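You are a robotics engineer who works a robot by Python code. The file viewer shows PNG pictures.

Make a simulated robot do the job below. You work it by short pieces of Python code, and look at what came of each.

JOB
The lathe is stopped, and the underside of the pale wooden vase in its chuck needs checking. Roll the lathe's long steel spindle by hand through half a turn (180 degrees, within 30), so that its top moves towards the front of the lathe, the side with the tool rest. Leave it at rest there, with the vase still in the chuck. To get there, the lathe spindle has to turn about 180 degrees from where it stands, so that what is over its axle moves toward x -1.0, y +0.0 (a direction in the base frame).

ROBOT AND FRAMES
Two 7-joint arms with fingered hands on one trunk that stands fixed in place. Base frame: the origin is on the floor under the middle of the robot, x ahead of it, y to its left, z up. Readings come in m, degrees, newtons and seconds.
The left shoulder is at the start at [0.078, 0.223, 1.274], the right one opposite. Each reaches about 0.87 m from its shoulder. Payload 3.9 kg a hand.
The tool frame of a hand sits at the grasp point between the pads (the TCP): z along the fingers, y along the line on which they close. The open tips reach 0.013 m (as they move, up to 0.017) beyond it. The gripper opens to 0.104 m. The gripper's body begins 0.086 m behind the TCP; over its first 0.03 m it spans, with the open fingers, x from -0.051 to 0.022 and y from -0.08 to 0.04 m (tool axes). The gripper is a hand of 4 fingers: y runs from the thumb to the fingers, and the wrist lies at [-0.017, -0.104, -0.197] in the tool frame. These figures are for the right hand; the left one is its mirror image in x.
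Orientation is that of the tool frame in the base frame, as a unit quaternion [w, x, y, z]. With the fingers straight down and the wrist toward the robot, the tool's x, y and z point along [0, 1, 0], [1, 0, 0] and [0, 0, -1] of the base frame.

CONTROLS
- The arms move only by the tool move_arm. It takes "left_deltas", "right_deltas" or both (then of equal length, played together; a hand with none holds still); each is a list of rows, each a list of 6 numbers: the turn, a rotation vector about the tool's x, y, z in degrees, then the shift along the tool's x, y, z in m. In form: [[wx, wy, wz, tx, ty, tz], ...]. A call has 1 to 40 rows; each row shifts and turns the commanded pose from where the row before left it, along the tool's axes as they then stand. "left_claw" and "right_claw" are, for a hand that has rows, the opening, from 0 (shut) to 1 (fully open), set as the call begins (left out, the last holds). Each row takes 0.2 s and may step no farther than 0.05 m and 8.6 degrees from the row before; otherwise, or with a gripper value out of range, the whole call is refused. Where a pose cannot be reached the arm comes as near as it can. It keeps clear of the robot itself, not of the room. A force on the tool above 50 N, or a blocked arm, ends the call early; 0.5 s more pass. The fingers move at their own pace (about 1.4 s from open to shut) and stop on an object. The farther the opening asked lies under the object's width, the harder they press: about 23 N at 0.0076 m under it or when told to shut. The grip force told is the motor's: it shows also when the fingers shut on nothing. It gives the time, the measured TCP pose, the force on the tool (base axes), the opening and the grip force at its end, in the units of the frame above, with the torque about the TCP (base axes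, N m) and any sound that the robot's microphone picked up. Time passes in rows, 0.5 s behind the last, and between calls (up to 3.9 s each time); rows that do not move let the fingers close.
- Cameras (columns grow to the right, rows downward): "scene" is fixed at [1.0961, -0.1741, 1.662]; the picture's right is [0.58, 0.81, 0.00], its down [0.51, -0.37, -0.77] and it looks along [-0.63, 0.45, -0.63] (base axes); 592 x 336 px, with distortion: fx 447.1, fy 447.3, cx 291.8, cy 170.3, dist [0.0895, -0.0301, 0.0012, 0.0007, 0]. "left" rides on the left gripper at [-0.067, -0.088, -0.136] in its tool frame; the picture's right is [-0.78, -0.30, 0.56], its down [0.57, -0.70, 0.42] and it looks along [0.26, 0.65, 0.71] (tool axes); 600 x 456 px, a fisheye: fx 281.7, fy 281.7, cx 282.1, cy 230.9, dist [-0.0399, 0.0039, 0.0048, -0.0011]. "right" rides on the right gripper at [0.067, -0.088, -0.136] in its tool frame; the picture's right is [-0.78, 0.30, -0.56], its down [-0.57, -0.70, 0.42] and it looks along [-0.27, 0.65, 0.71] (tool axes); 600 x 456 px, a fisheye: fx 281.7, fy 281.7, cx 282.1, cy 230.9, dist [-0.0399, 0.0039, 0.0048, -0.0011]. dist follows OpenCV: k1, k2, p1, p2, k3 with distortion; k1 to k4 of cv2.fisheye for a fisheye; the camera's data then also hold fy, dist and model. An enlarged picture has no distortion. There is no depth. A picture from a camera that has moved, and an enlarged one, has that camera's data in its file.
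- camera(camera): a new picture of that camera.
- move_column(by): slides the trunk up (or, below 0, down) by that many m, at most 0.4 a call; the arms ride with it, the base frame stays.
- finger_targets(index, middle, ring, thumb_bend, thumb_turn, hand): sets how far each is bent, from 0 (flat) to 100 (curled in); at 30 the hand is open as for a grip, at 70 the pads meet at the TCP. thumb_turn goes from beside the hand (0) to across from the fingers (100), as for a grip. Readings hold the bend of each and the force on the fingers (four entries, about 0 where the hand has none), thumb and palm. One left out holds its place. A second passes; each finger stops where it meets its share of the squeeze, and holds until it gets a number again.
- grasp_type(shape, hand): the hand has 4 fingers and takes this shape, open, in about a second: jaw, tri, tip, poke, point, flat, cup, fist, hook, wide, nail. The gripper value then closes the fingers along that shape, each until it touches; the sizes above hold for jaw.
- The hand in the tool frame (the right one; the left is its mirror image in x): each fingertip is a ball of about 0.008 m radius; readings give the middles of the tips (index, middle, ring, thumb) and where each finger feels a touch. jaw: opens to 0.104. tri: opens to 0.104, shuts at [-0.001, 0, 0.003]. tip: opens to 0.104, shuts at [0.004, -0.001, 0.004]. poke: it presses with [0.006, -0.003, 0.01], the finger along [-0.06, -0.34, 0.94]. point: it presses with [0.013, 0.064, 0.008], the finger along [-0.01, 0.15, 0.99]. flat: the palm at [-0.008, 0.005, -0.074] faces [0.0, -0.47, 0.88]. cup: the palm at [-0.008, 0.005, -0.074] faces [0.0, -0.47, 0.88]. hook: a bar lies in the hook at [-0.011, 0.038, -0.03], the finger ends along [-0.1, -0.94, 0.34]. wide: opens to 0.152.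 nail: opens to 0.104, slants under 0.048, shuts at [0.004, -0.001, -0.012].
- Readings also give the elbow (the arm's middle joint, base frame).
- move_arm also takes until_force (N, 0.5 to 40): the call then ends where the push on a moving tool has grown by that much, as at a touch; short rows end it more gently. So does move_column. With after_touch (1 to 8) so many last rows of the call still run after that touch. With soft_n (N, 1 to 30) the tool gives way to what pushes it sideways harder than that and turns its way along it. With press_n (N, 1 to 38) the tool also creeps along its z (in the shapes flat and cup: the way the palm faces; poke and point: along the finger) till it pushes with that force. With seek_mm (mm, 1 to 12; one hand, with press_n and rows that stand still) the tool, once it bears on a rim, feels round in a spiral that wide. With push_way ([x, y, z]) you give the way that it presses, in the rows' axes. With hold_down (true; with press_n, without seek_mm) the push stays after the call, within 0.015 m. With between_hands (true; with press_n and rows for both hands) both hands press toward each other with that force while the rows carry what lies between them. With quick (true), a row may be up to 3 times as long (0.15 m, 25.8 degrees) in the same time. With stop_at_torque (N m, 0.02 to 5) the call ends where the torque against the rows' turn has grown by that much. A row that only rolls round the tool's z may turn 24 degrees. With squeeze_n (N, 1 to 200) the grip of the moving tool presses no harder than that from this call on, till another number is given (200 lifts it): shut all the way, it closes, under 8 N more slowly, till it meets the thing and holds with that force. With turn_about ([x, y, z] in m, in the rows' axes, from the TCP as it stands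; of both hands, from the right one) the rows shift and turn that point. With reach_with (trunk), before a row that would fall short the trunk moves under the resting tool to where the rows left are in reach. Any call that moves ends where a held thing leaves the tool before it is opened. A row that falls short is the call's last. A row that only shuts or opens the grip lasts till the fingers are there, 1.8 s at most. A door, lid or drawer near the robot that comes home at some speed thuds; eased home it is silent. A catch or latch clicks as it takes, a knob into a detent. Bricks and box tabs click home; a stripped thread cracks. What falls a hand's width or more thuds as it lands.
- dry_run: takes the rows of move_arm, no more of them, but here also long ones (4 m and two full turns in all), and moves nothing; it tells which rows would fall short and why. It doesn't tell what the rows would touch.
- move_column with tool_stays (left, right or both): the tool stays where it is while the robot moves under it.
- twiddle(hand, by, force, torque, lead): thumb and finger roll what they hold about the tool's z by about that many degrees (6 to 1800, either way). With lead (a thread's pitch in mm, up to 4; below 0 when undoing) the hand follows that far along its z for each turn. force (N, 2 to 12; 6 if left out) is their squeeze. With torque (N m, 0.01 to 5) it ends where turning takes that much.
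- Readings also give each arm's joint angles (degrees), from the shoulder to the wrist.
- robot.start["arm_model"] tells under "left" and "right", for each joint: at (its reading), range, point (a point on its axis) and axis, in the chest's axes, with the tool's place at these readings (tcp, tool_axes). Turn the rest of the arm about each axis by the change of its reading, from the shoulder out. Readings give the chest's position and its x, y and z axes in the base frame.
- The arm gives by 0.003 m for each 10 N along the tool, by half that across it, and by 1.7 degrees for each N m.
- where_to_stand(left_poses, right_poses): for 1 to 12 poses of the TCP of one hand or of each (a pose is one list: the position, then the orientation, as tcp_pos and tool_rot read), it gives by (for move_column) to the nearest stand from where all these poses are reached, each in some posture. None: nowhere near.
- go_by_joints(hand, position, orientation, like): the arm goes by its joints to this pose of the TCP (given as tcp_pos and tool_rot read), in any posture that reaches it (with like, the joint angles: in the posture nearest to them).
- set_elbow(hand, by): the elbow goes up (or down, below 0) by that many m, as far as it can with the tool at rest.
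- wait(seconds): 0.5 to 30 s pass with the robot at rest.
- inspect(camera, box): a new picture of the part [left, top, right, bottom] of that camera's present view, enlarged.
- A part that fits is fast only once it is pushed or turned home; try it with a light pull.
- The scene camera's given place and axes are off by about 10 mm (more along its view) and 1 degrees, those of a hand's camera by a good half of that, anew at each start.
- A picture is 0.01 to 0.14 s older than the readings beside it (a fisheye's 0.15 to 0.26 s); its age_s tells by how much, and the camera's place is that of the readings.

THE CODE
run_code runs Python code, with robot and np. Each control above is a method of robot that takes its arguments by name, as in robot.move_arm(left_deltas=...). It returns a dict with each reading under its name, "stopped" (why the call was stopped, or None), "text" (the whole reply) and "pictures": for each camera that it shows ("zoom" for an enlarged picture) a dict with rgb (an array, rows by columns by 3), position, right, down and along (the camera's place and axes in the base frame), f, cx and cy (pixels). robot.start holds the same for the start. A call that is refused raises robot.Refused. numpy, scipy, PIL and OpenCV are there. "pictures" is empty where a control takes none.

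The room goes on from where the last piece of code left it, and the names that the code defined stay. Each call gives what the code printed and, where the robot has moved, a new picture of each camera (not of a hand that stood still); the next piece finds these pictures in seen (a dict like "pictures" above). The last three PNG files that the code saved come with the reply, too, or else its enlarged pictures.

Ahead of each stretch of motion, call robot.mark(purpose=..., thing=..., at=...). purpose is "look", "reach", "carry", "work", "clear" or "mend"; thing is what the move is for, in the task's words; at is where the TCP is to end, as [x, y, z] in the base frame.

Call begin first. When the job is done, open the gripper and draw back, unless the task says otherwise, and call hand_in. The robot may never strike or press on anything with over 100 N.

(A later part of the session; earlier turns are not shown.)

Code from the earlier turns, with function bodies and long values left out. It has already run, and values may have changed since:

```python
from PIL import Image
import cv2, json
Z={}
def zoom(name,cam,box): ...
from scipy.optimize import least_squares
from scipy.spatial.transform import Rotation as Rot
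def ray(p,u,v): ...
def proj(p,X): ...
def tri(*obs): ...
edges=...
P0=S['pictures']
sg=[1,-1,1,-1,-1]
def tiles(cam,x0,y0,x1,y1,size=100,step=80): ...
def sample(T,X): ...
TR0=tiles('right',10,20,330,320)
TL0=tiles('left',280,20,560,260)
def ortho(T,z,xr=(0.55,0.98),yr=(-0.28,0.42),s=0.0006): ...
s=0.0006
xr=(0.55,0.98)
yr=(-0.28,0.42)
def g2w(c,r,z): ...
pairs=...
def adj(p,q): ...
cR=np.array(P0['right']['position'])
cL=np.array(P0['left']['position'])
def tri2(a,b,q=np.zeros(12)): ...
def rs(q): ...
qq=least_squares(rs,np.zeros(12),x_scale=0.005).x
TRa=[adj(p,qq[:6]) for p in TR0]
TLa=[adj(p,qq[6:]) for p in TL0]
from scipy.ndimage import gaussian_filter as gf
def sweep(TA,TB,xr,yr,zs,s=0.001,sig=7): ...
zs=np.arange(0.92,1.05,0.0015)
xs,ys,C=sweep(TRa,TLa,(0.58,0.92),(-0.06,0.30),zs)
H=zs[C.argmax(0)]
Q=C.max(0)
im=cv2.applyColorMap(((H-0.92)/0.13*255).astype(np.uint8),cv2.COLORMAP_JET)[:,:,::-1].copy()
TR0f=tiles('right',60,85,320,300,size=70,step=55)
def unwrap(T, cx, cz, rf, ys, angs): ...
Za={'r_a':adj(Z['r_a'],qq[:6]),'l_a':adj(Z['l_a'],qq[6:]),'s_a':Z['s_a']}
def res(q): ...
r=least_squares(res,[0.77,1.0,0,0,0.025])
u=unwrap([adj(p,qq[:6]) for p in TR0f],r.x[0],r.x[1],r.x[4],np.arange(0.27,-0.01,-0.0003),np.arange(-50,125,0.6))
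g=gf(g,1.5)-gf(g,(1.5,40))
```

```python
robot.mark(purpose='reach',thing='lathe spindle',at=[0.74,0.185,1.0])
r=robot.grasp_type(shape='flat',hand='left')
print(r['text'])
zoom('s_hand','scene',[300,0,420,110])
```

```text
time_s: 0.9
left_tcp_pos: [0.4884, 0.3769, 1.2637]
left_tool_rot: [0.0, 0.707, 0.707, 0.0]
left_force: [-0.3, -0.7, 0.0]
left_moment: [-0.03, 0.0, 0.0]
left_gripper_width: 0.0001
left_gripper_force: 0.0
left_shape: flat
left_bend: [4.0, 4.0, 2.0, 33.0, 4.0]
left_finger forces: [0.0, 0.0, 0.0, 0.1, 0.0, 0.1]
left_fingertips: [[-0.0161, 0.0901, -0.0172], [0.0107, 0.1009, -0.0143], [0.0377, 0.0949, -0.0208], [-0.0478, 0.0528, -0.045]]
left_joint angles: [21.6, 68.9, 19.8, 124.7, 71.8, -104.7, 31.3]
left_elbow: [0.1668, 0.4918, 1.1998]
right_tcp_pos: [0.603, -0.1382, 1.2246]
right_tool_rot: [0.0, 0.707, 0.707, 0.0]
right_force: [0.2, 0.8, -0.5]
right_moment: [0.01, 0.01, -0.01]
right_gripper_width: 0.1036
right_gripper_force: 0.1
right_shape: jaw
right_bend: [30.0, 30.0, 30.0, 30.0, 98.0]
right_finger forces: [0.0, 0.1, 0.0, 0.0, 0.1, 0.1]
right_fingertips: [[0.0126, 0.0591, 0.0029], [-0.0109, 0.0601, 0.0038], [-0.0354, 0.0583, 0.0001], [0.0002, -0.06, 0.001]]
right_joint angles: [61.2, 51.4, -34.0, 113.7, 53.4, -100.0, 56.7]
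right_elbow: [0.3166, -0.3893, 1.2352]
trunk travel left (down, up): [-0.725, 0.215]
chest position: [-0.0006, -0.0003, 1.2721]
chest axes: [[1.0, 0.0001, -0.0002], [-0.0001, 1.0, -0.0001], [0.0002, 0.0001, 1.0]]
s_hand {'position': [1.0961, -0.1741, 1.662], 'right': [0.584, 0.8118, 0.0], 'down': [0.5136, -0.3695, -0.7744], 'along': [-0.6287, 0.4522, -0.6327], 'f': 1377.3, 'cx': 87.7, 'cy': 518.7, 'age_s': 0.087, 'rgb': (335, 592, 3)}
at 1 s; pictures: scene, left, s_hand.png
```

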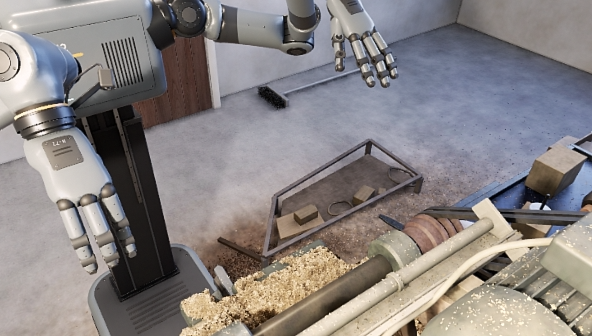

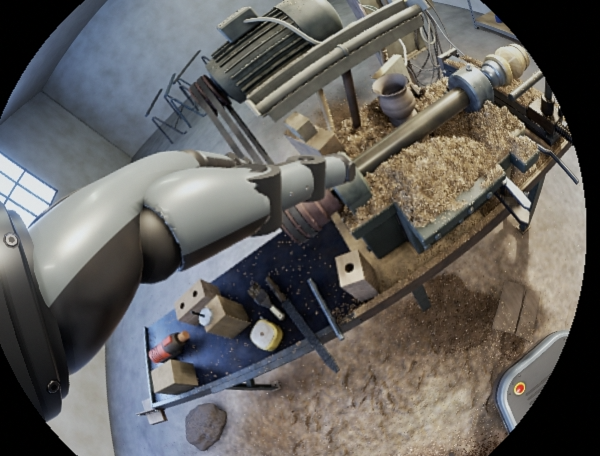

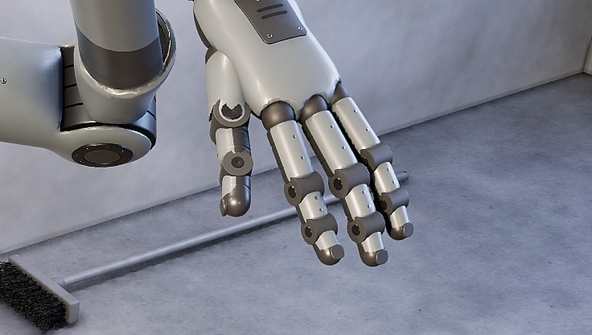

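```python
def q2R(q): return Rot.from_quat([q[1],q[2],q[3],q[0]])
def Rb(beta):
    b=np.radians(beta)
    return Rot.from_matrix(np.array([[0,1,0],[np.cos(b),0,np.sin(b)],[np.sin(b),0,-np.cos(b)]]).T)
def rows_from(poses):
    out=[]
    for (p0,R0),(p1,R1) in zip(poses[:-1],poses[1:]):
        out.append(list(np.degrees((R0.inv()*R1).as_rotvec()))+list(R0.inv().apply(np.array(p1)-np.array(p0))))
    return [[float(v) for v in r] for r in out]
def ease(t): return t*t*(3-2*t)
def bez(P,t):
    P=[np.array(p,float) for p in P]
    while len(P)>1: P=[a+(b-a)*t for a,b in zip(P[:-1],P[1:])]
    return P[0]
p0=np.array([0.4884,0.3768,1.2636]);p1=np.array([0.745,0.185,1.025])
N=16
poses=[(bez([p0,[0.66,0.19,1.17],p1],ease(i/N)),Rb(20*ease(i/N))) for i in range(N+1)]
rows=rows_from(poses);print(max(np.linalg.norm(r[3:]) for r in rows))
d=robot.dry_run(left_deltas=rows+rows_from([poses[-1],(np.array([0.754,0.185,0.975]),Rb(20)),(np.array([0.68,0.185,0.995]),Rb(20))]));print(d['text'])
```

```text
0.03913499149171972
every row is in reach
left fingertips at the last pose, as now bent (base frame): [[0.759, 0.169, 1.043], [0.77, 0.196, 1.044], [0.762, 0.223, 1.048], [0.714, 0.137, 1.056]]
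at 1 s; pictures: scene
```

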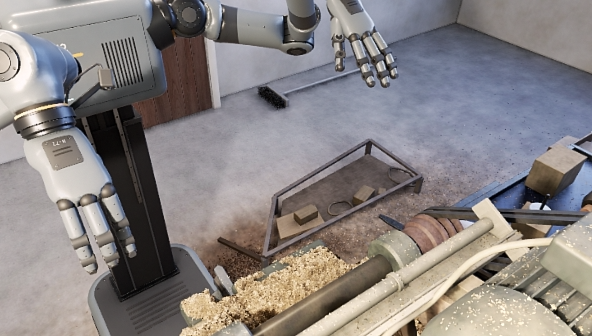

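```python
robot.mark(purpose='reach',thing='lathe spindle',at=[0.745,0.185,1.025])
r=robot.move_arm(left_deltas=rows)
def show(r):
    for k in ['stopped','time_s','left_tcp_pos','left_tool_rot','left_force','left_moment','left_bend','left_finger forces','left_fingertips','right_tcp_pos']: print(k,r.get(k))
    for l in r['text'].splitlines():
        if not l.startswith(('time_s','left_','right_','chest','trunk')) or 'touch' in l: print('>>',l)
show(r)
zoom('r_h','right',[20,30,170,180])
zoom('s_h','scene',[230,170,450,336])
```

```text
stopped None
time_s 4.6
left_tcp_pos [0.7443, 0.1846, 1.0254]
left_tool_rot [0.122, 0.696, 0.696, 0.123]
left_force [-0.2, -0.3, -0.4]
left_moment [0.02, 0.02, 0.0]
left_bend [1.0, 0.0, 0.0, 70.0, 1.0]
left_finger forces [0.0, 0.0, 0.0, 0.0, 0.0, 0.0]
left_fingertips [[-0.0161, 0.0919, -0.0195], [0.0108, 0.1065, -0.0197], [0.0389, 0.0979, -0.0233], [-0.0407, 0.0559, -0.0466]]
right_tcp_pos [0.6031, -0.1384, 1.2244]
>> left joints allow a turn about the tool's z of: [110.0, -110.0]
r_h {'position': [0.5153, -0.0716, 1.3605], 'right': [0.2953, -0.7762, 0.557], 'down': [-0.7023, -0.5717, -0.4242], 'along': [0.6477, -0.266, -0.7139], 'f': 307.8, 'cx': 659.8, 'cy': 659.8, 'age_s': 0.157, 'rgb': (600, 600, 3)}
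s_h {'position': [1.0961, -0.1741, 1.662], 'right': [0.584, 0.8118, 0.0], 'down': [0.5136, -0.3695, -0.7744], 'along': [-0.6287, 0.4522, -0.6327], 'f': 913.8, 'cx': 199.1, 'cy': 0.5, 'age_s': 0.098, 'rgb': (335, 592, 3)}
at 5 s; pictures: scene, left, r_h.png, s_h.png
```

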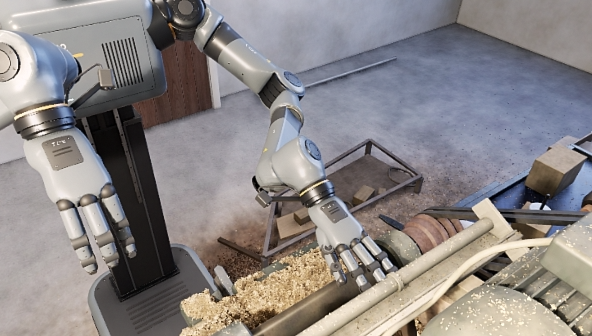

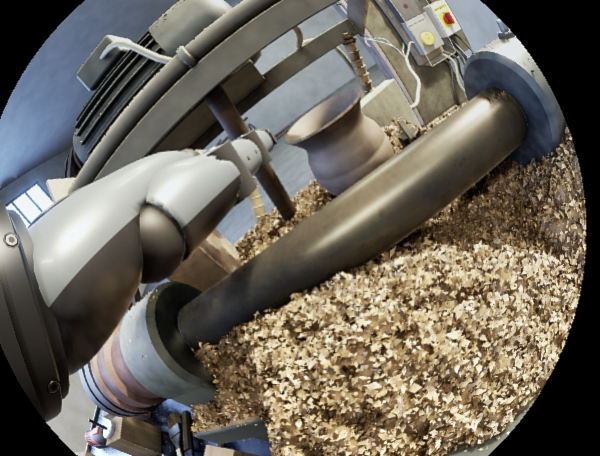

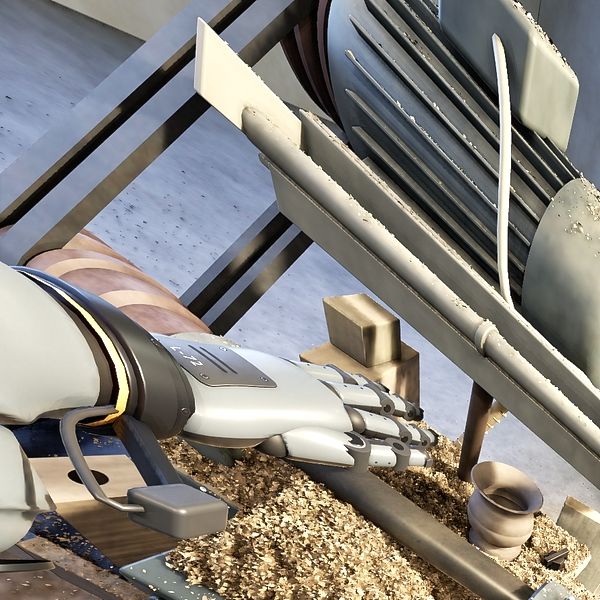

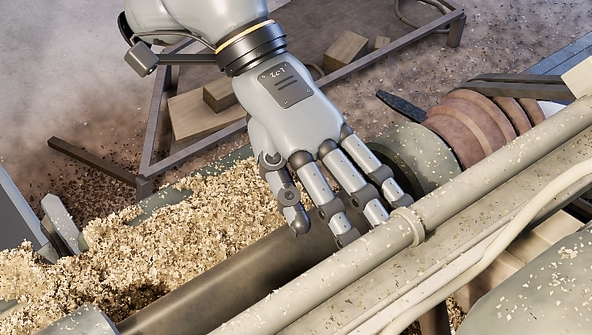

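```python
P1=dict(seen)
pl=P1['left'];print({k:v for k,v in pl.items() if k!='rgb'})
zoom('l_b','left',[300,90,500,290])
zoom('l_c','left',[60,120,300,360])
zoom('r_h2','right',[55,105,135,185])
```

```text
{'position': array([0.6154, 0.1185, 1.1254]), 'right': array([-0.0889, -0.7748, -0.6259]), 'down': array([-0.5124,  0.5744, -0.6384]), 'along': array([ 0.8542,  0.2639, -0.448 ]), 'f': 281.7, 'cx': 282.1, 'cy': 230.9, 'fy': 281.7, 'dist': array([-0.0399,  0.0039,  0.0048, -0.0011]), 'model': 'fisheye', 'age_s': 0.221}
l_b {'position': [0.6154, 0.1185, 1.1254], 'right': [-0.0889, -0.7748, -0.6259], 'down': [-0.5124, 0.5744, -0.6384], 'along': [0.8542, 0.2639, -0.448], 'f': 541.0, 'cx': -34.9, 'cy': 429.1, 'age_s': 0.221, 'rgb': (600, 600, 3)}
l_c {'position': [0.6154, 0.1185, 1.1254], 'right': [-0.0889, -0.7748, -0.6259], 'down': [-0.5124, 0.5744, -0.6384], 'along': [0.8542, 0.2639, -0.448], 'f': 476.8, 'cx': 565.3, 'cy': 271.9, 'age_s': 0.221, 'rgb': (600, 600, 3)}
r_h2 {'position': [0.5153, -0.0716, 1.3605], 'right': [0.2953, -0.7762, 0.557], 'down': [-0.7023, -0.5717, -0.4242], 'along': [0.6477, -0.266, -0.7139], 'f': 946.0, 'cx': 1157.7, 'cy': 707.8, 'age_s': 0.157, 'rgb': (600, 600, 3)}
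at 5 s; pictures: l_b.png, l_c.png, r_h2.png
```

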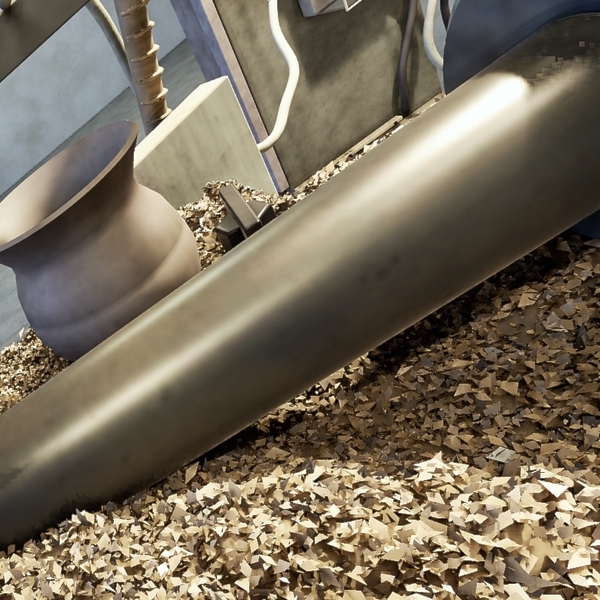

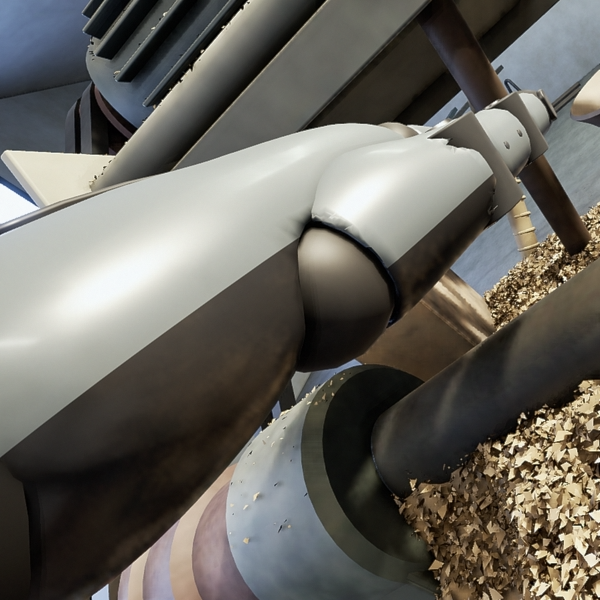

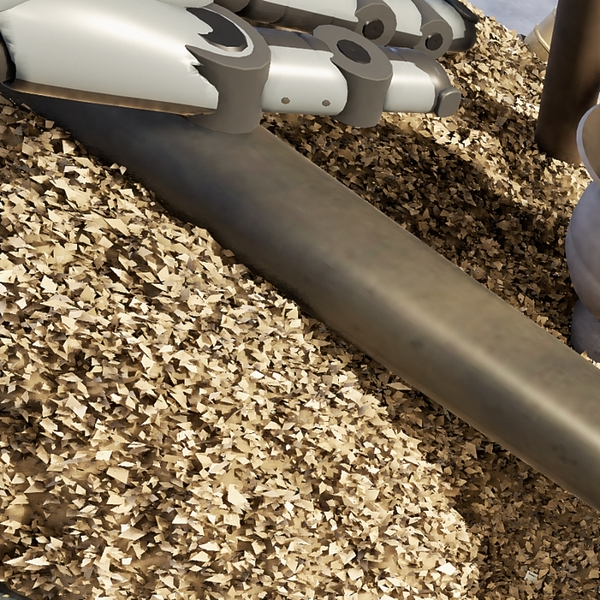

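```python
def ang(n,pts,Zd=Z):
    out=[]
    for u,v in pts:
        o,d=ray(Zd[n],u,v);out.append(np.degrees(np.arctan2(d[0],-d[2])))
    return np.round(out,2)
up=ang('l_b',[(0,414),(70,364),(200,272),(300,201),(445,98)]);lo=ang('l_b',[(200,459),(300,397),(400,334),(590,214)])
print(up,lo,ang('l_c',[(380,417),(450,366),(590,265)]))
c=(up.mean()+lo.mean())/2;h=(up.mean()-lo.mean())/2
for rr in (0.022,0.0228,0.024):
    D=rr/np.sin(np.radians(h));print(rr,0.6154+D*np.sin(np.radians(c)),1.1254-D*np.cos(np.radians(c)))
# intersect with the first view of the same camera
t1=np.tan(np.radians(c));t0=np.tan(np.radians(42.65));t2=np.tan(np.radians(36.06))
for (x0,z0,t) in ((0.4004,1.4022,t0),(0.5151,1.3606,t2)):
    z=(0.6154+t1*1.1254-x0-t*z0)/(t1-t);print('int',x0+t*(z0-z),z)
print('nipple',tri((P0['left'],469,66.5),(pl,503,22)))
# underside of thumb
print('thumb lower outline',ang('l_c',[(100,588),(200,493),(270,410),(310,371),(350,357),(397,320),(450,266),(505,215),(545,160)]))
print('thumb tip',tri((Z['r_h2'],440,92),(Z['l_c'],540,108)))
print('thumb mcp low',tri((Z['r_h2'],235,133),(Z['l_c'],512,207)))
Rl=q2R(r['left_tool_rot']);print([np.round(np.array(r['left_tcp_pos'])+Rl.apply(t),4) for t in r['left_fingertips']])
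TL1=tiles('left',200,80,560,440,size=120,step=110)
zs=np.arange(0.96,1.05,0.0015)
xs,ys,C=sweep(TL1,TL0,(0.62,0.76),(0.05,0.27),zs,sig=6)
H=zs[C.argmax(0)];Q=C.max(0)
print('     ',' '.join(f'{y:5.2f}' for y in ys[10::20]))
for i in range(5,len(xs),10):
    print(f'{xs[i]:.3f}',' '.join((f'{H[i,j]:.3f}' if Q[i,j]>0.35 else '  .  ') for j in range(10,len(ys),20)))
```

```text
[61.39 61.27 61.01 60.85 60.64] [46.2  46.13 46.13 46.17] [61.43 61.38 61.2 ]
0.022 0.752192549499914 1.024528485872977
0.0228 0.7571668240271836 1.0208604308138125
0.024 0.764628235818088 1.0153583482250659
int 0.7400421274923485 1.0334882681832425
int 0.7686391478931434 1.0124006814842947
nipple (array([ 0.746 , -0.0384,  1.0815]), [0.0012, 0.0012])
thumb lower outline [66.58 68.88 72.13 72.84 70.82 70.73 71.87 72.47 74.49]
thumb tip (array([0.7843, 0.1384, 1.0956]), [0.0031, 0.0031])
thumb mcp low (array([0.726 , 0.1519, 1.0918]), [0.0015, 0.0015])
[array([0.824 , 0.1685, 1.0751]), array([0.8377, 0.1953, 1.0803]), array([0.8284, 0.2234, 1.0808]), array([0.7809, 0.1438, 1.0882])]
fail 530 80 650 is not a number from 0 to 600
fail 530 190 650 is not a number from 0 to 600
fail 530 300 650 is not a number from 0 to 600
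fail 200 410 530 is not a number from 0 to 456
fail 310 410 530 is not a number from 0 to 456
fail 420 410 530 is not a number from 0 to 456
fail 530 410 650 is not a number from 0 to 600
       0.26  0.24  0.22  0.20  0.18  0.16  0.14  0.12  0.10  0.08  0.06
0.755 1.038   .   1.026 1.045   .   1.017 1.017 1.015 1.015 1.017 1.018
0.745 1.038   .   1.033   .     .   1.032 1.039 1.036 1.035 1.033 1.042
0.735   .     .   1.039   .     .   1.035 1.041 1.041 1.039 1.038 1.036
0.725 1.038   .     .   1.036 1.039 1.039 1.044 1.042 1.042 1.042 1.030
0.715   .   1.000   .   1.044 1.041 1.039   .     .     .     .   1.030
0.705 1.035   .     .   1.044 1.041 1.050   .     .     .     .   1.033
0.695 0.963   .     .     .     .     .     .     .     .     .     .  
0.685 0.963   .     .     .   0.978   .     .     .     .     .   0.972
0.675   .     .     .     .     .     .     .     .     .     .   0.969
0.665   .     .     .     .     .     .     .     .     .   0.975 0.964
0.655   .     .     .     .   0.999   .     .     .     .   0.973 0.963
0.645   .     .     .   0.960   .     .     .     .   0.972 0.970 0.961
0.635   .     .     .     .     .     .   1.023 0.969 0.970 0.967 0.963
0.625   .     .     .     .     .     .     .   0.964 0.961 0.960   .
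at 5 s; pictures: 074_zoom.png, 075_zoom.png, 076_zoom.png
```

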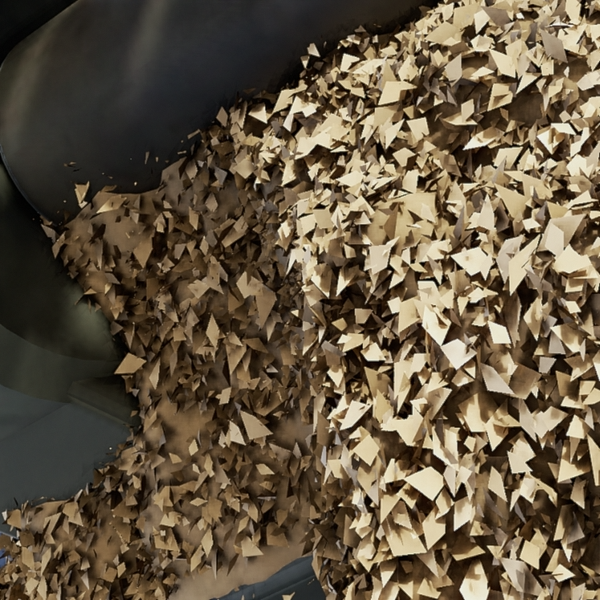

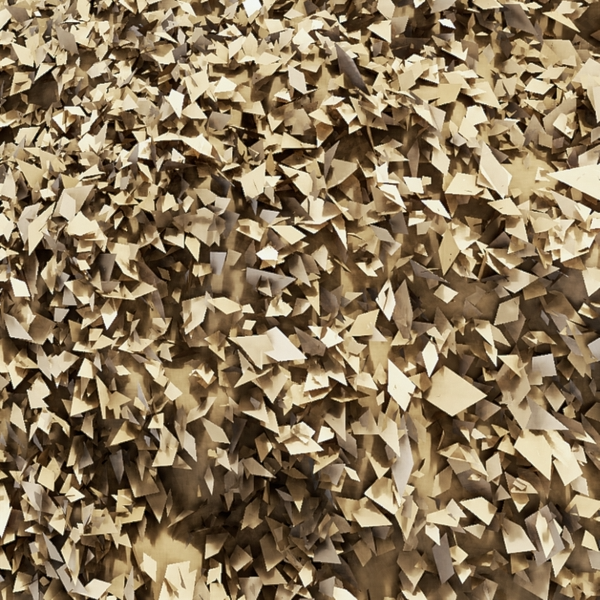

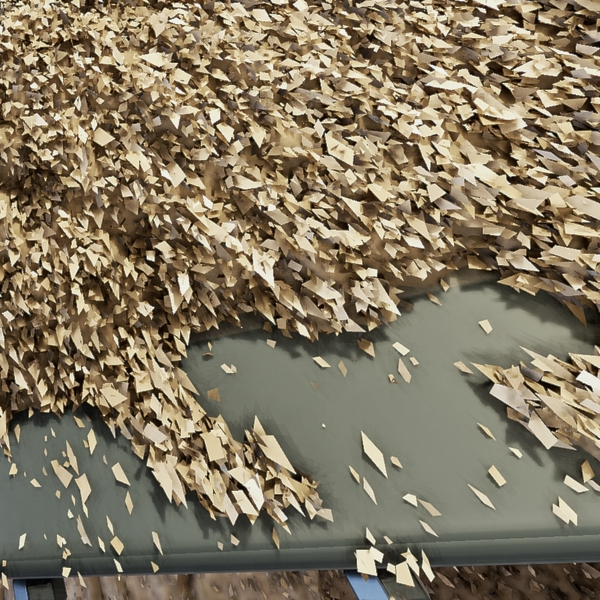

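```python
AX=(0.7603,1.0175,0.0226)
angs=np.arange(-40,112,0.5);ysu=np.arange(0.115,0.012,-0.0002)
U={}
def grab(name):
    p=robot.inspect(camera='right',box=[108,122,188,202])['pictures']['zoom']
    v=robot.inspect(camera='right',box=[225,215,315,305])['pictures']['zoom']
    u=unwrap([adj(p,qq[:6])],AX[0],AX[1],AX[2],ysu,angs)
    g=np.log(u.mean(-1)+10);g=gf(g,1.3)-gf(g,(1.3,30));g=g-gf(g,12)
    U[name]=dict(p=p,v=v,u=u,g=g)
def match(a,b,rng=np.arange(-20,125,0.5)):
    A=U[a]['g'];B=U[b]['g'];ok=(angs>-25)&(angs<97);out=[]
    for d in rng:
        k=int(round(d/0.5));i=np.arange(len(angs));j=i+k
        m=(j>=0)&(j<len(angs));i=i[m];j=j[m];m=ok[i]&ok[j];i=i[m];j=j[m]
        if len(i)<20: out.append(0);continue
        x=A[i,15:-15];y=B[j,15:-15];out.append((x*y).sum()/np.sqrt((x*x).sum()*(y*y).sum()))
    out=np.array(out);pk=[i for i in range(1,len(out)-1) if out[i]>out[i-1] and out[i]>=out[i+1]]
    pk.sort(key=lambda i:-out[i]);return [(float(rng[i]),round(float(out[i]),2)) for i in pk[:4]]
def strip(names,fn='track.png'):
    Image.fromarray(np.hstack([np.vstack([np.clip(U[n]['u'],0,255),np.repeat(np.clip(128+U[n]['g']*2000,0,255)[...,None],3,2)]) for n in names]).astype(np.uint8)).save(fn)
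grab('0')
R20=Rb(20)
def line(dv,n): return [[0,0,0]+[float(v) for v in R20.inv().apply(np.array(dv)/n)] for _ in range(n)]
robot.mark(purpose='reach',thing='lathe spindle',at=[0.753,0.185,0.982])
r=robot.move_arm(left_deltas=line([0.008,0,-0.025],5)+line([0,0,-0.03],10),until_force=4)
show(r)
grab('1');print(match('0','1'));strip(['0','1'])
zoom('r_h3','right',[45,85,155,195])
```

```text
stopped stopped in row 15 (left hand): the force on the tool changed by as much as was asked; the commanded pose now lies on the row's line, as far along as the tool got
time_s 8.2
left_tcp_pos [0.753, 0.1835, 0.9785]
left_tool_rot [0.126, 0.697, 0.696, 0.122]
left_force [0.1, -0.5, 0.3]
left_moment [-0.07, 0.02, 0.03]
left_bend [1.0, 0.0, 0.0, 70.0, 0.0]
left_finger forces [0.0, 0.0, 0.0, 0.0, 2.2, 0.0]
left_fingertips [[-0.0156, 0.0933, -0.0211], [0.0108, 0.1065, -0.0197], [0.0389, 0.0979, -0.0233], [-0.0418, 0.0567, -0.0476]]
right_tcp_pos [0.6029, -0.1386, 1.2244]
>> left_touch: [-, -, -, [-0.0258, 0.0241, -0.0613]]
>> left joints allow a turn about the tool's z of: [40.0, -100.0]
>> stopped in row 15 (left hand): the force on the tool changed by as much as was asked; the commanded pose now lies on the row's line, as far along as the tool got
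[(0.0, 0.99), (112.0, 0.0), (66.5, -0.05), (83.0, -0.06)]
r_h3 {'position': [0.5151, -0.0717, 1.3605], 'right': [0.2952, -0.7763, 0.557], 'down': [-0.7024, -0.5716, -0.4242], 'along': [0.6476, -0.266, -0.714], 'f': 665.7, 'cx': 927.7, 'cy': 631.7, 'age_s': 0.18, 'rgb': (600, 600, 3)}
at 8 s; pictures: scene, left, track.png, r_h3.png
```

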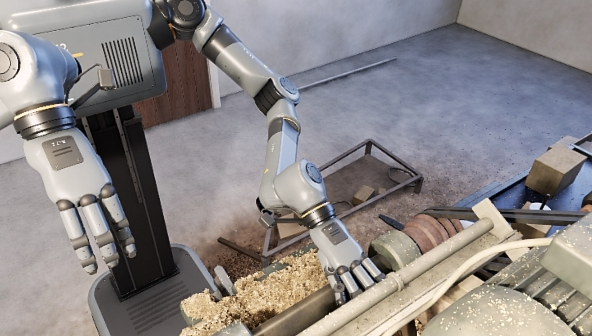

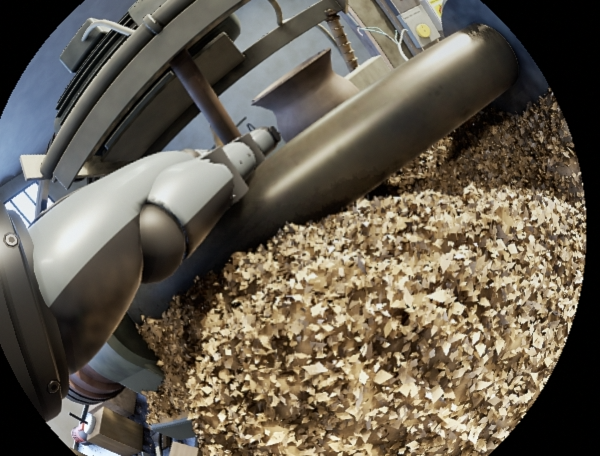

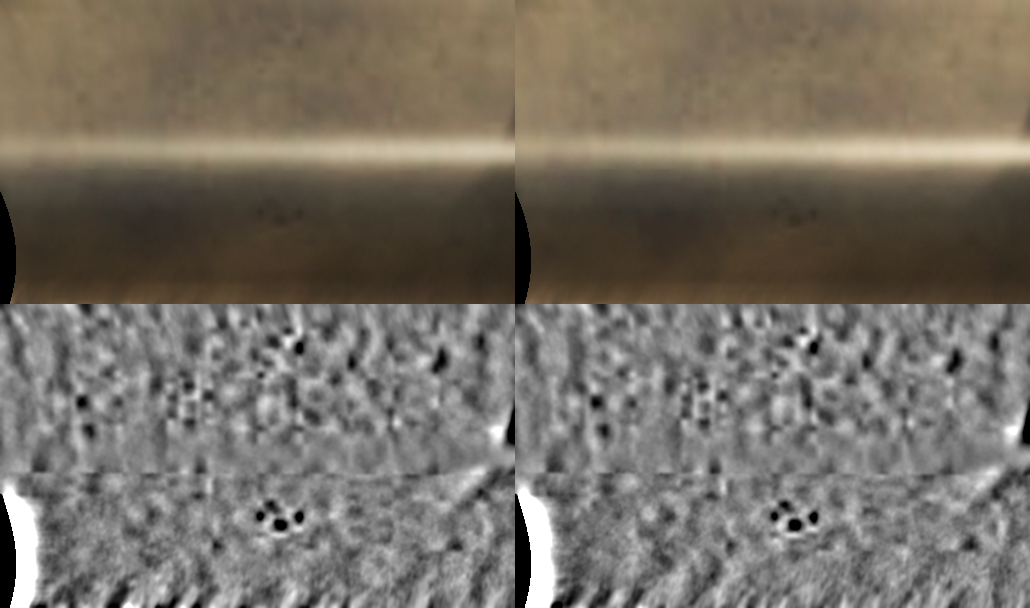

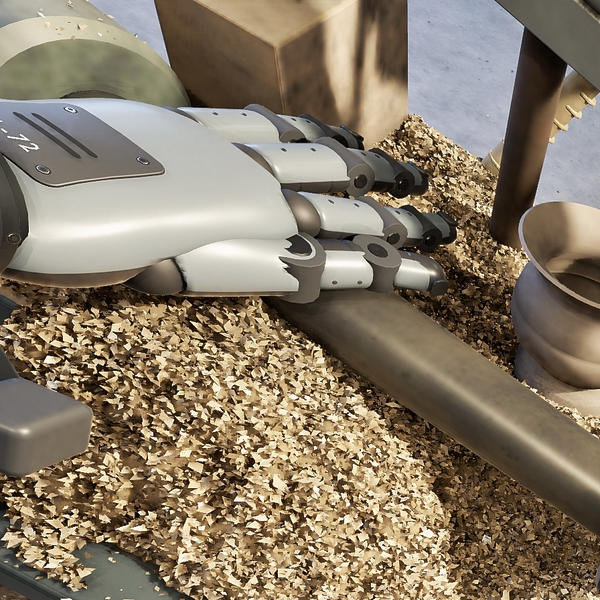

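```python
sd=np.array([-np.cos(np.radians(9)),0,np.sin(np.radians(9))])
robot.mark(purpose='work',thing='lathe spindle',at=[0.682,0.185,0.988])
r=robot.move_arm(left_deltas=[[0]*6]*3+line(sd*0.026,7),press_n=10,hold_down=True)
show(r)
grab('2');print(match('1','2'));strip(['1','2'])
zoom('r_h3','right',[45,85,155,195])
```

```text
stopped None
time_s 10.7
left_tcp_pos [0.7305, 0.1837, 0.9776]
left_tool_rot [0.13, 0.692, 0.699, 0.122]
left_force [7.9, -0.2, 8.8]
left_moment [-0.33, 0.21, 0.35]
left_bend [0.0, 0.0, 0.0, 71.0, 0.0]
left_finger forces [0.0, 0.1, 0.0, 0.0, 13.9, 0.1]
left_fingertips [[-0.0168, 0.0969, -0.0232], [0.0108, 0.1065, -0.0197], [0.0389, 0.0979, -0.0233], [-0.0397, 0.0572, -0.0476]]
right_tcp_pos [0.6033, -0.1385, 1.2229]
>> left_touch: [-, -, -, [-0.0399, 0.052, -0.0423]]
>> left joints allow a turn about the tool's z of: [50.0, -120.0]
[(104.0, 0.16), (71.0, 0.05), (4.0, 0.04), (48.5, 0.03)]
r_h3 {'position': [0.5139, -0.0699, 1.3593], 'right': [0.2967, -0.7754, 0.5574], 'down': [-0.7025, -0.5725, -0.4226], 'along': [0.6469, -0.2661, -0.7147], 'f': 665.7, 'cx': 927.7, 'cy': 631.7, 'age_s': 0.154, 'rgb': (600, 600, 3)}
at 11 s; pictures: scene, left, track.png, r_h3.png
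```

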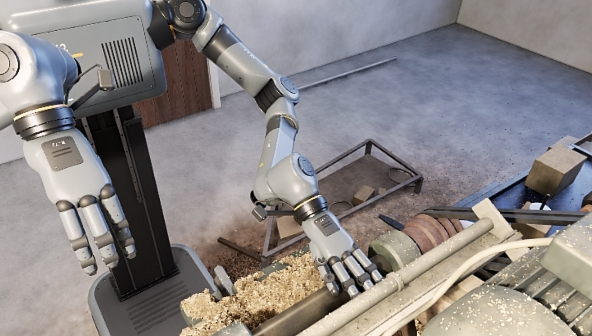

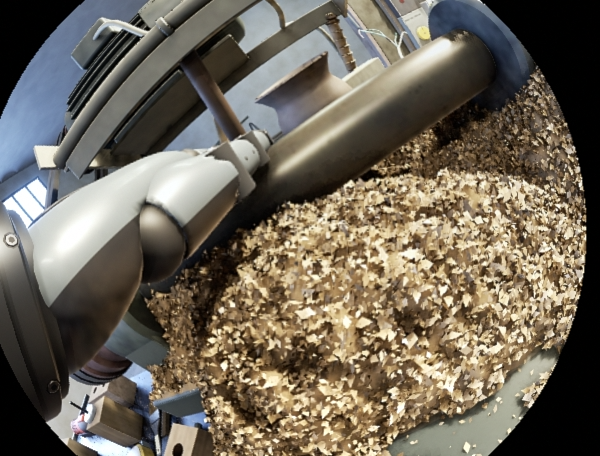

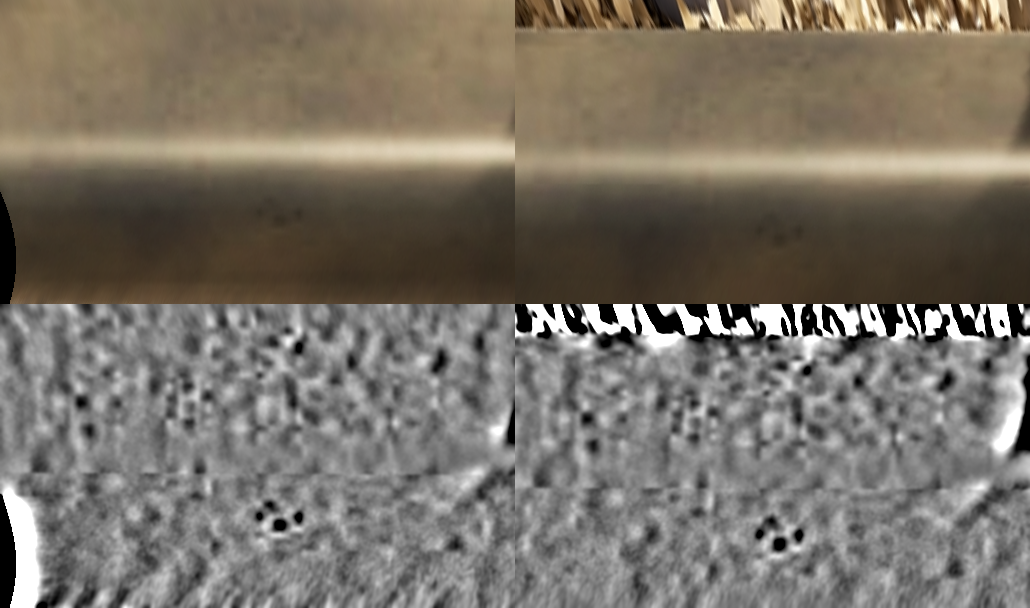

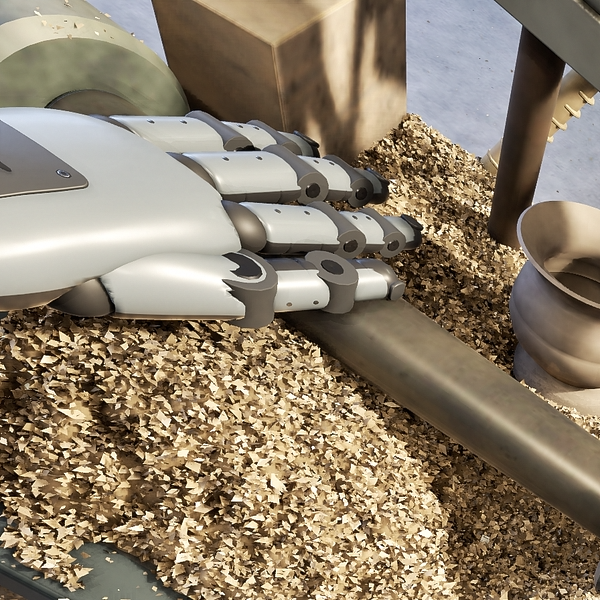

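```python
robot.mark(purpose='work',thing='lathe spindle',at=[0.706,0.185,0.976])
r=robot.move_arm(left_deltas=[[0]*6]*1+line(sd*0.024,8),press_n=22,hold_down=True)
show(r)
grab('3');print(match('2','3'));strip(['2','3'])
zoom('r_h3','right',[45,85,155,195])
```

```text
stopped None
time_s 13.0
left_tcp_pos [0.7048, 0.1843, 0.9708]
left_tool_rot [0.136, 0.695, 0.694, 0.131]
left_force [10.3, 0.5, 17.3]
left_moment [-0.02, -0.3, -0.04]
left_bend [0.0, 0.0, 0.0, 33.0, 1.0]
left_finger forces [8.0, 4.8, 6.3, 0.0, 1.5, 0.0]
left_fingertips [[-0.0167, 0.0993, -0.0299], [0.0106, 0.1091, -0.0234], [0.039, 0.0999, -0.0277], [-0.0447, 0.0549, -0.0464]]
right_tcp_pos [0.6017, -0.1385, 1.2232]
>> left_touch: [[-0.0164, 0.0809, -0.0378], [0.0105, 0.0823, -0.0379], [0.0384, 0.0825, -0.0383], [-0.0451, 0.058, -0.0385]]
>> left joints allow a turn about the tool's z of: [50.0, -140.0]
[(-3.0, 0.06), (18.5, 0.02), (66.0, 0.01), (76.5, 0.01)]
r_h3 {'position': [0.5137, -0.0727, 1.3601], 'right': [0.2952, -0.7765, 0.5568], 'down': [-0.7009, -0.572, -0.4262], 'along': [0.6494, -0.2645, -0.713], 'f': 665.7, 'cx': 927.7, 'cy': 631.7, 'age_s': 0.16, 'rgb': (600, 600, 3)}
at 13 s; pictures: scene, left, track.png, r_h3.png
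```

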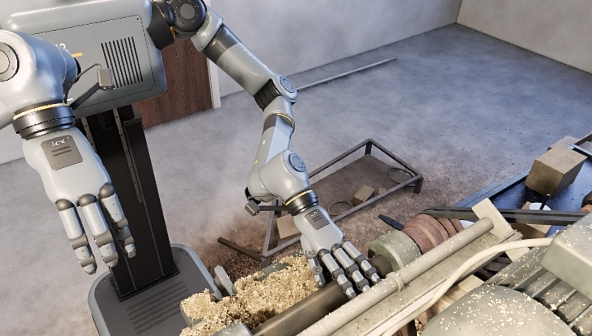

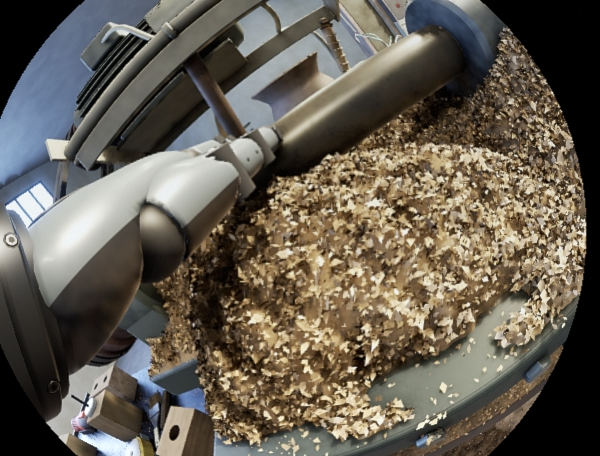

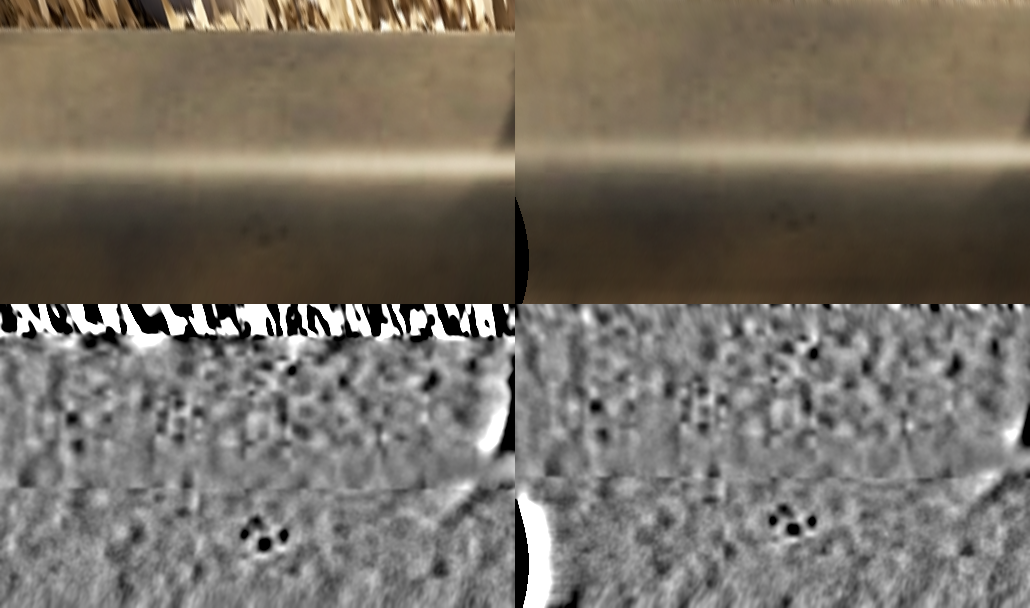

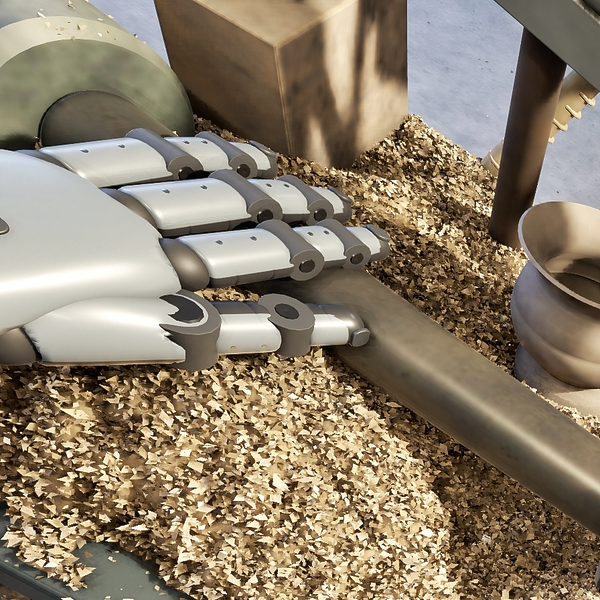

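```python
def enh(v):
    g=v['rgb'].astype(float)[:,:,2];g=gf(g,1.5)-gf(g,14)
    return np.repeat(np.clip(128+g*9,0,255)[...,None],3,2).astype(np.uint8)
Image.fromarray(np.vstack([np.hstack([U[n]['v']['rgb'] for n in '123']),np.hstack([enh(U[n]['v']) for n in '123'])])).save('vases.png')
```

```text
at 13 s; pictures: vases.png
```

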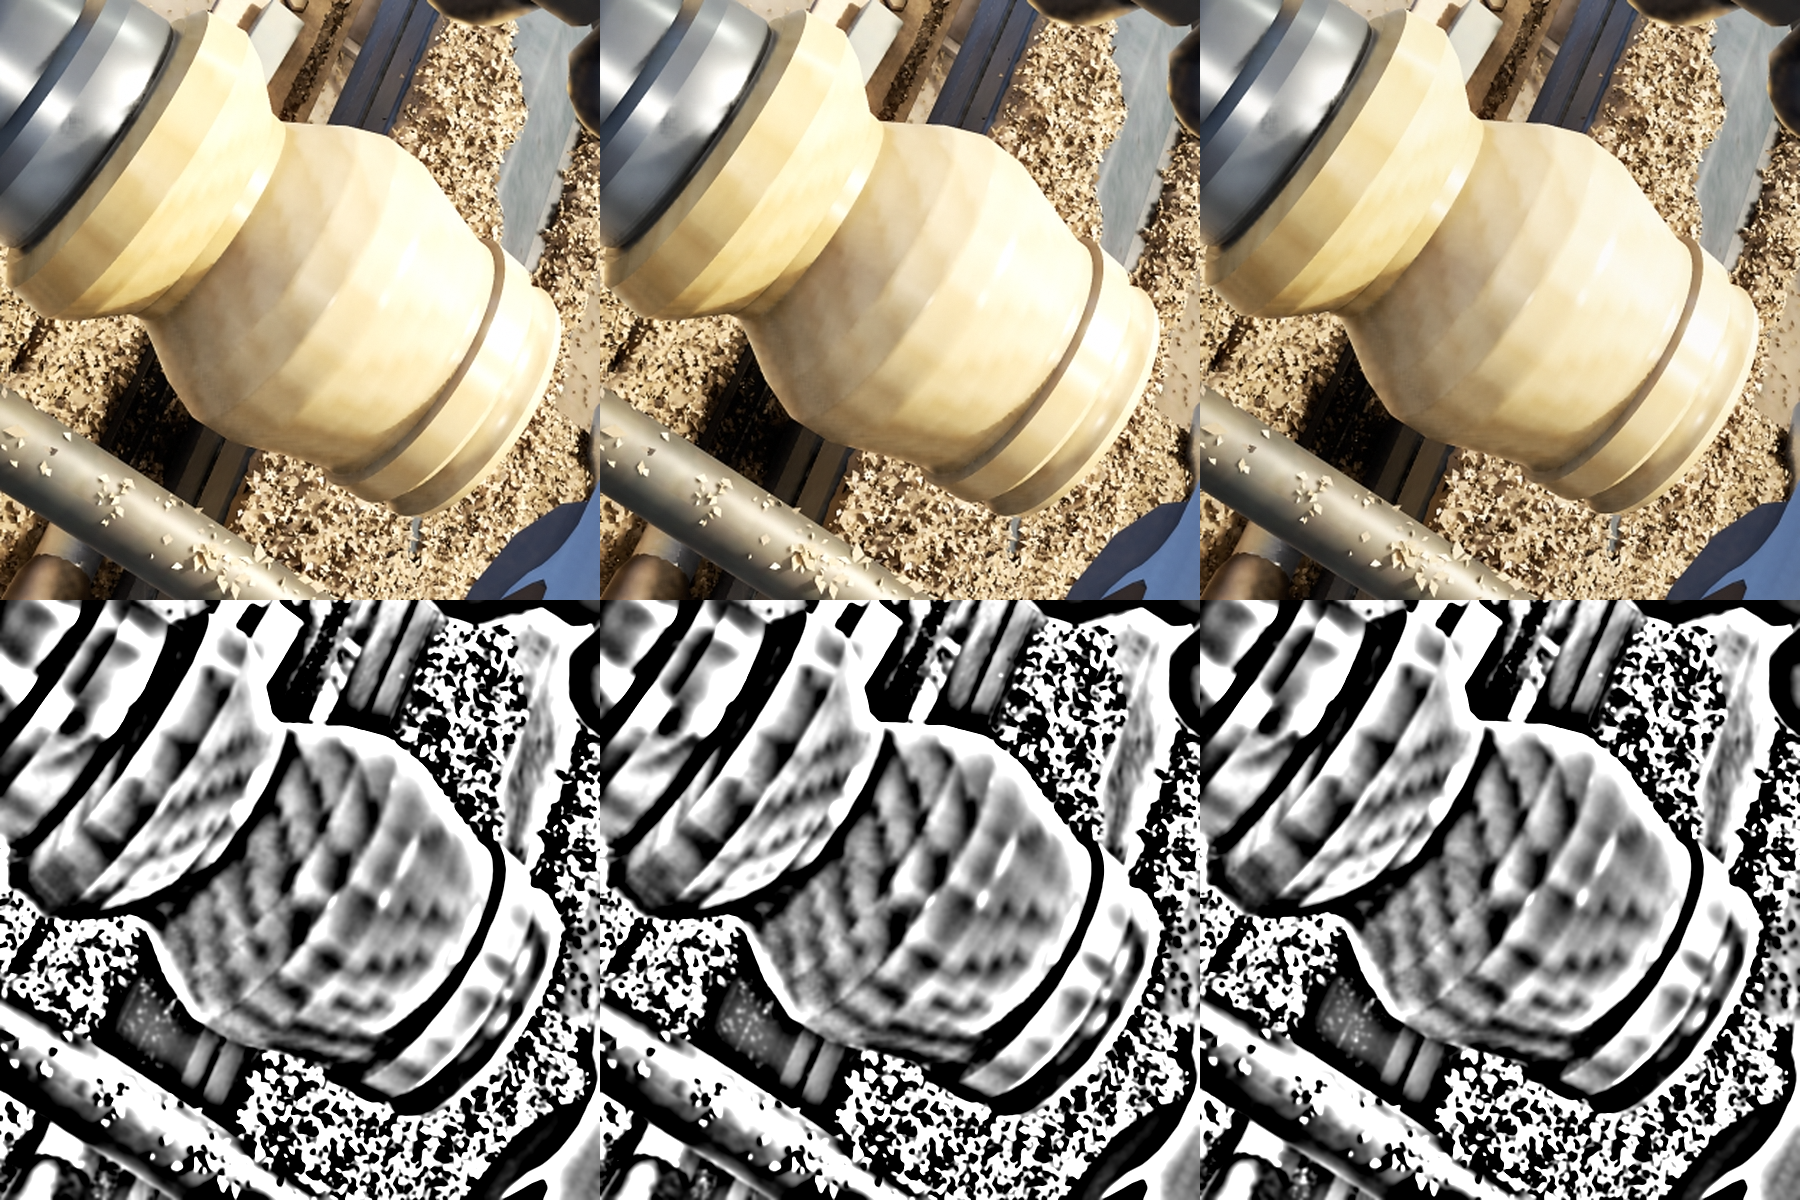

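```python
robot.mark(purpose='work',thing='lathe spindle',at=[0.686,0.185,0.974])
sd2=np.array([-np.cos(np.radians(13)),0,np.sin(np.radians(13))])
r=robot.move_arm(left_deltas=[[0]*6]*1+line(sd2*0.020,7)+[[0]*6]*0,press_n=30,hold_down=True)
show(r)
grab('4');print(match('3','4'));strip(['3','4'])
zoom('r_h3','right',[45,85,155,195])
```

```text
stopped None
time_s 15.1
left_tcp_pos [0.6862, 0.1841, 0.9781]
left_tool_rot [0.147, 0.693, 0.69, 0.148]
left_force [14.4, 1.5, 29.0]
left_moment [0.2, -1.41, 0.03]
left_bend [0.0, 0.0, 0.0, 70.0, 0.0]
left_finger forces [12.3, 6.7, 11.5, 0.0, 0.1, 0.0]
left_fingertips [[-0.017, 0.0968, -0.0271], [0.0105, 0.1067, -0.0199], [0.0393, 0.0989, -0.0258], [-0.0416, 0.0558, -0.0476]]
right_tcp_pos [0.6001, -0.138, 1.2248]
>> left_touch: [[-0.0169, 0.0946, -0.0235], [0.0112, 0.0991, -0.0192], [0.0389, 0.0953, -0.0223], -]
>> left joints allow a turn about the tool's z of: [50.0, -160.0]
[(3.5, 0.29), (18.0, 0.26), (48.0, 0.11), (72.0, 0.04)]
r_h3 {'position': [0.5122, -0.072, 1.3622], 'right': [0.2967, -0.7756, 0.557], 'down': [-0.7001, -0.5733, -0.4255], 'along': [0.6494, -0.2638, -0.7132], 'f': 665.7, 'cx': 927.7, 'cy': 631.7, 'age_s': 0.167, 'rgb': (600, 600, 3)}
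at 15 s; pictures: scene, left, track.png, r_h3.png
```

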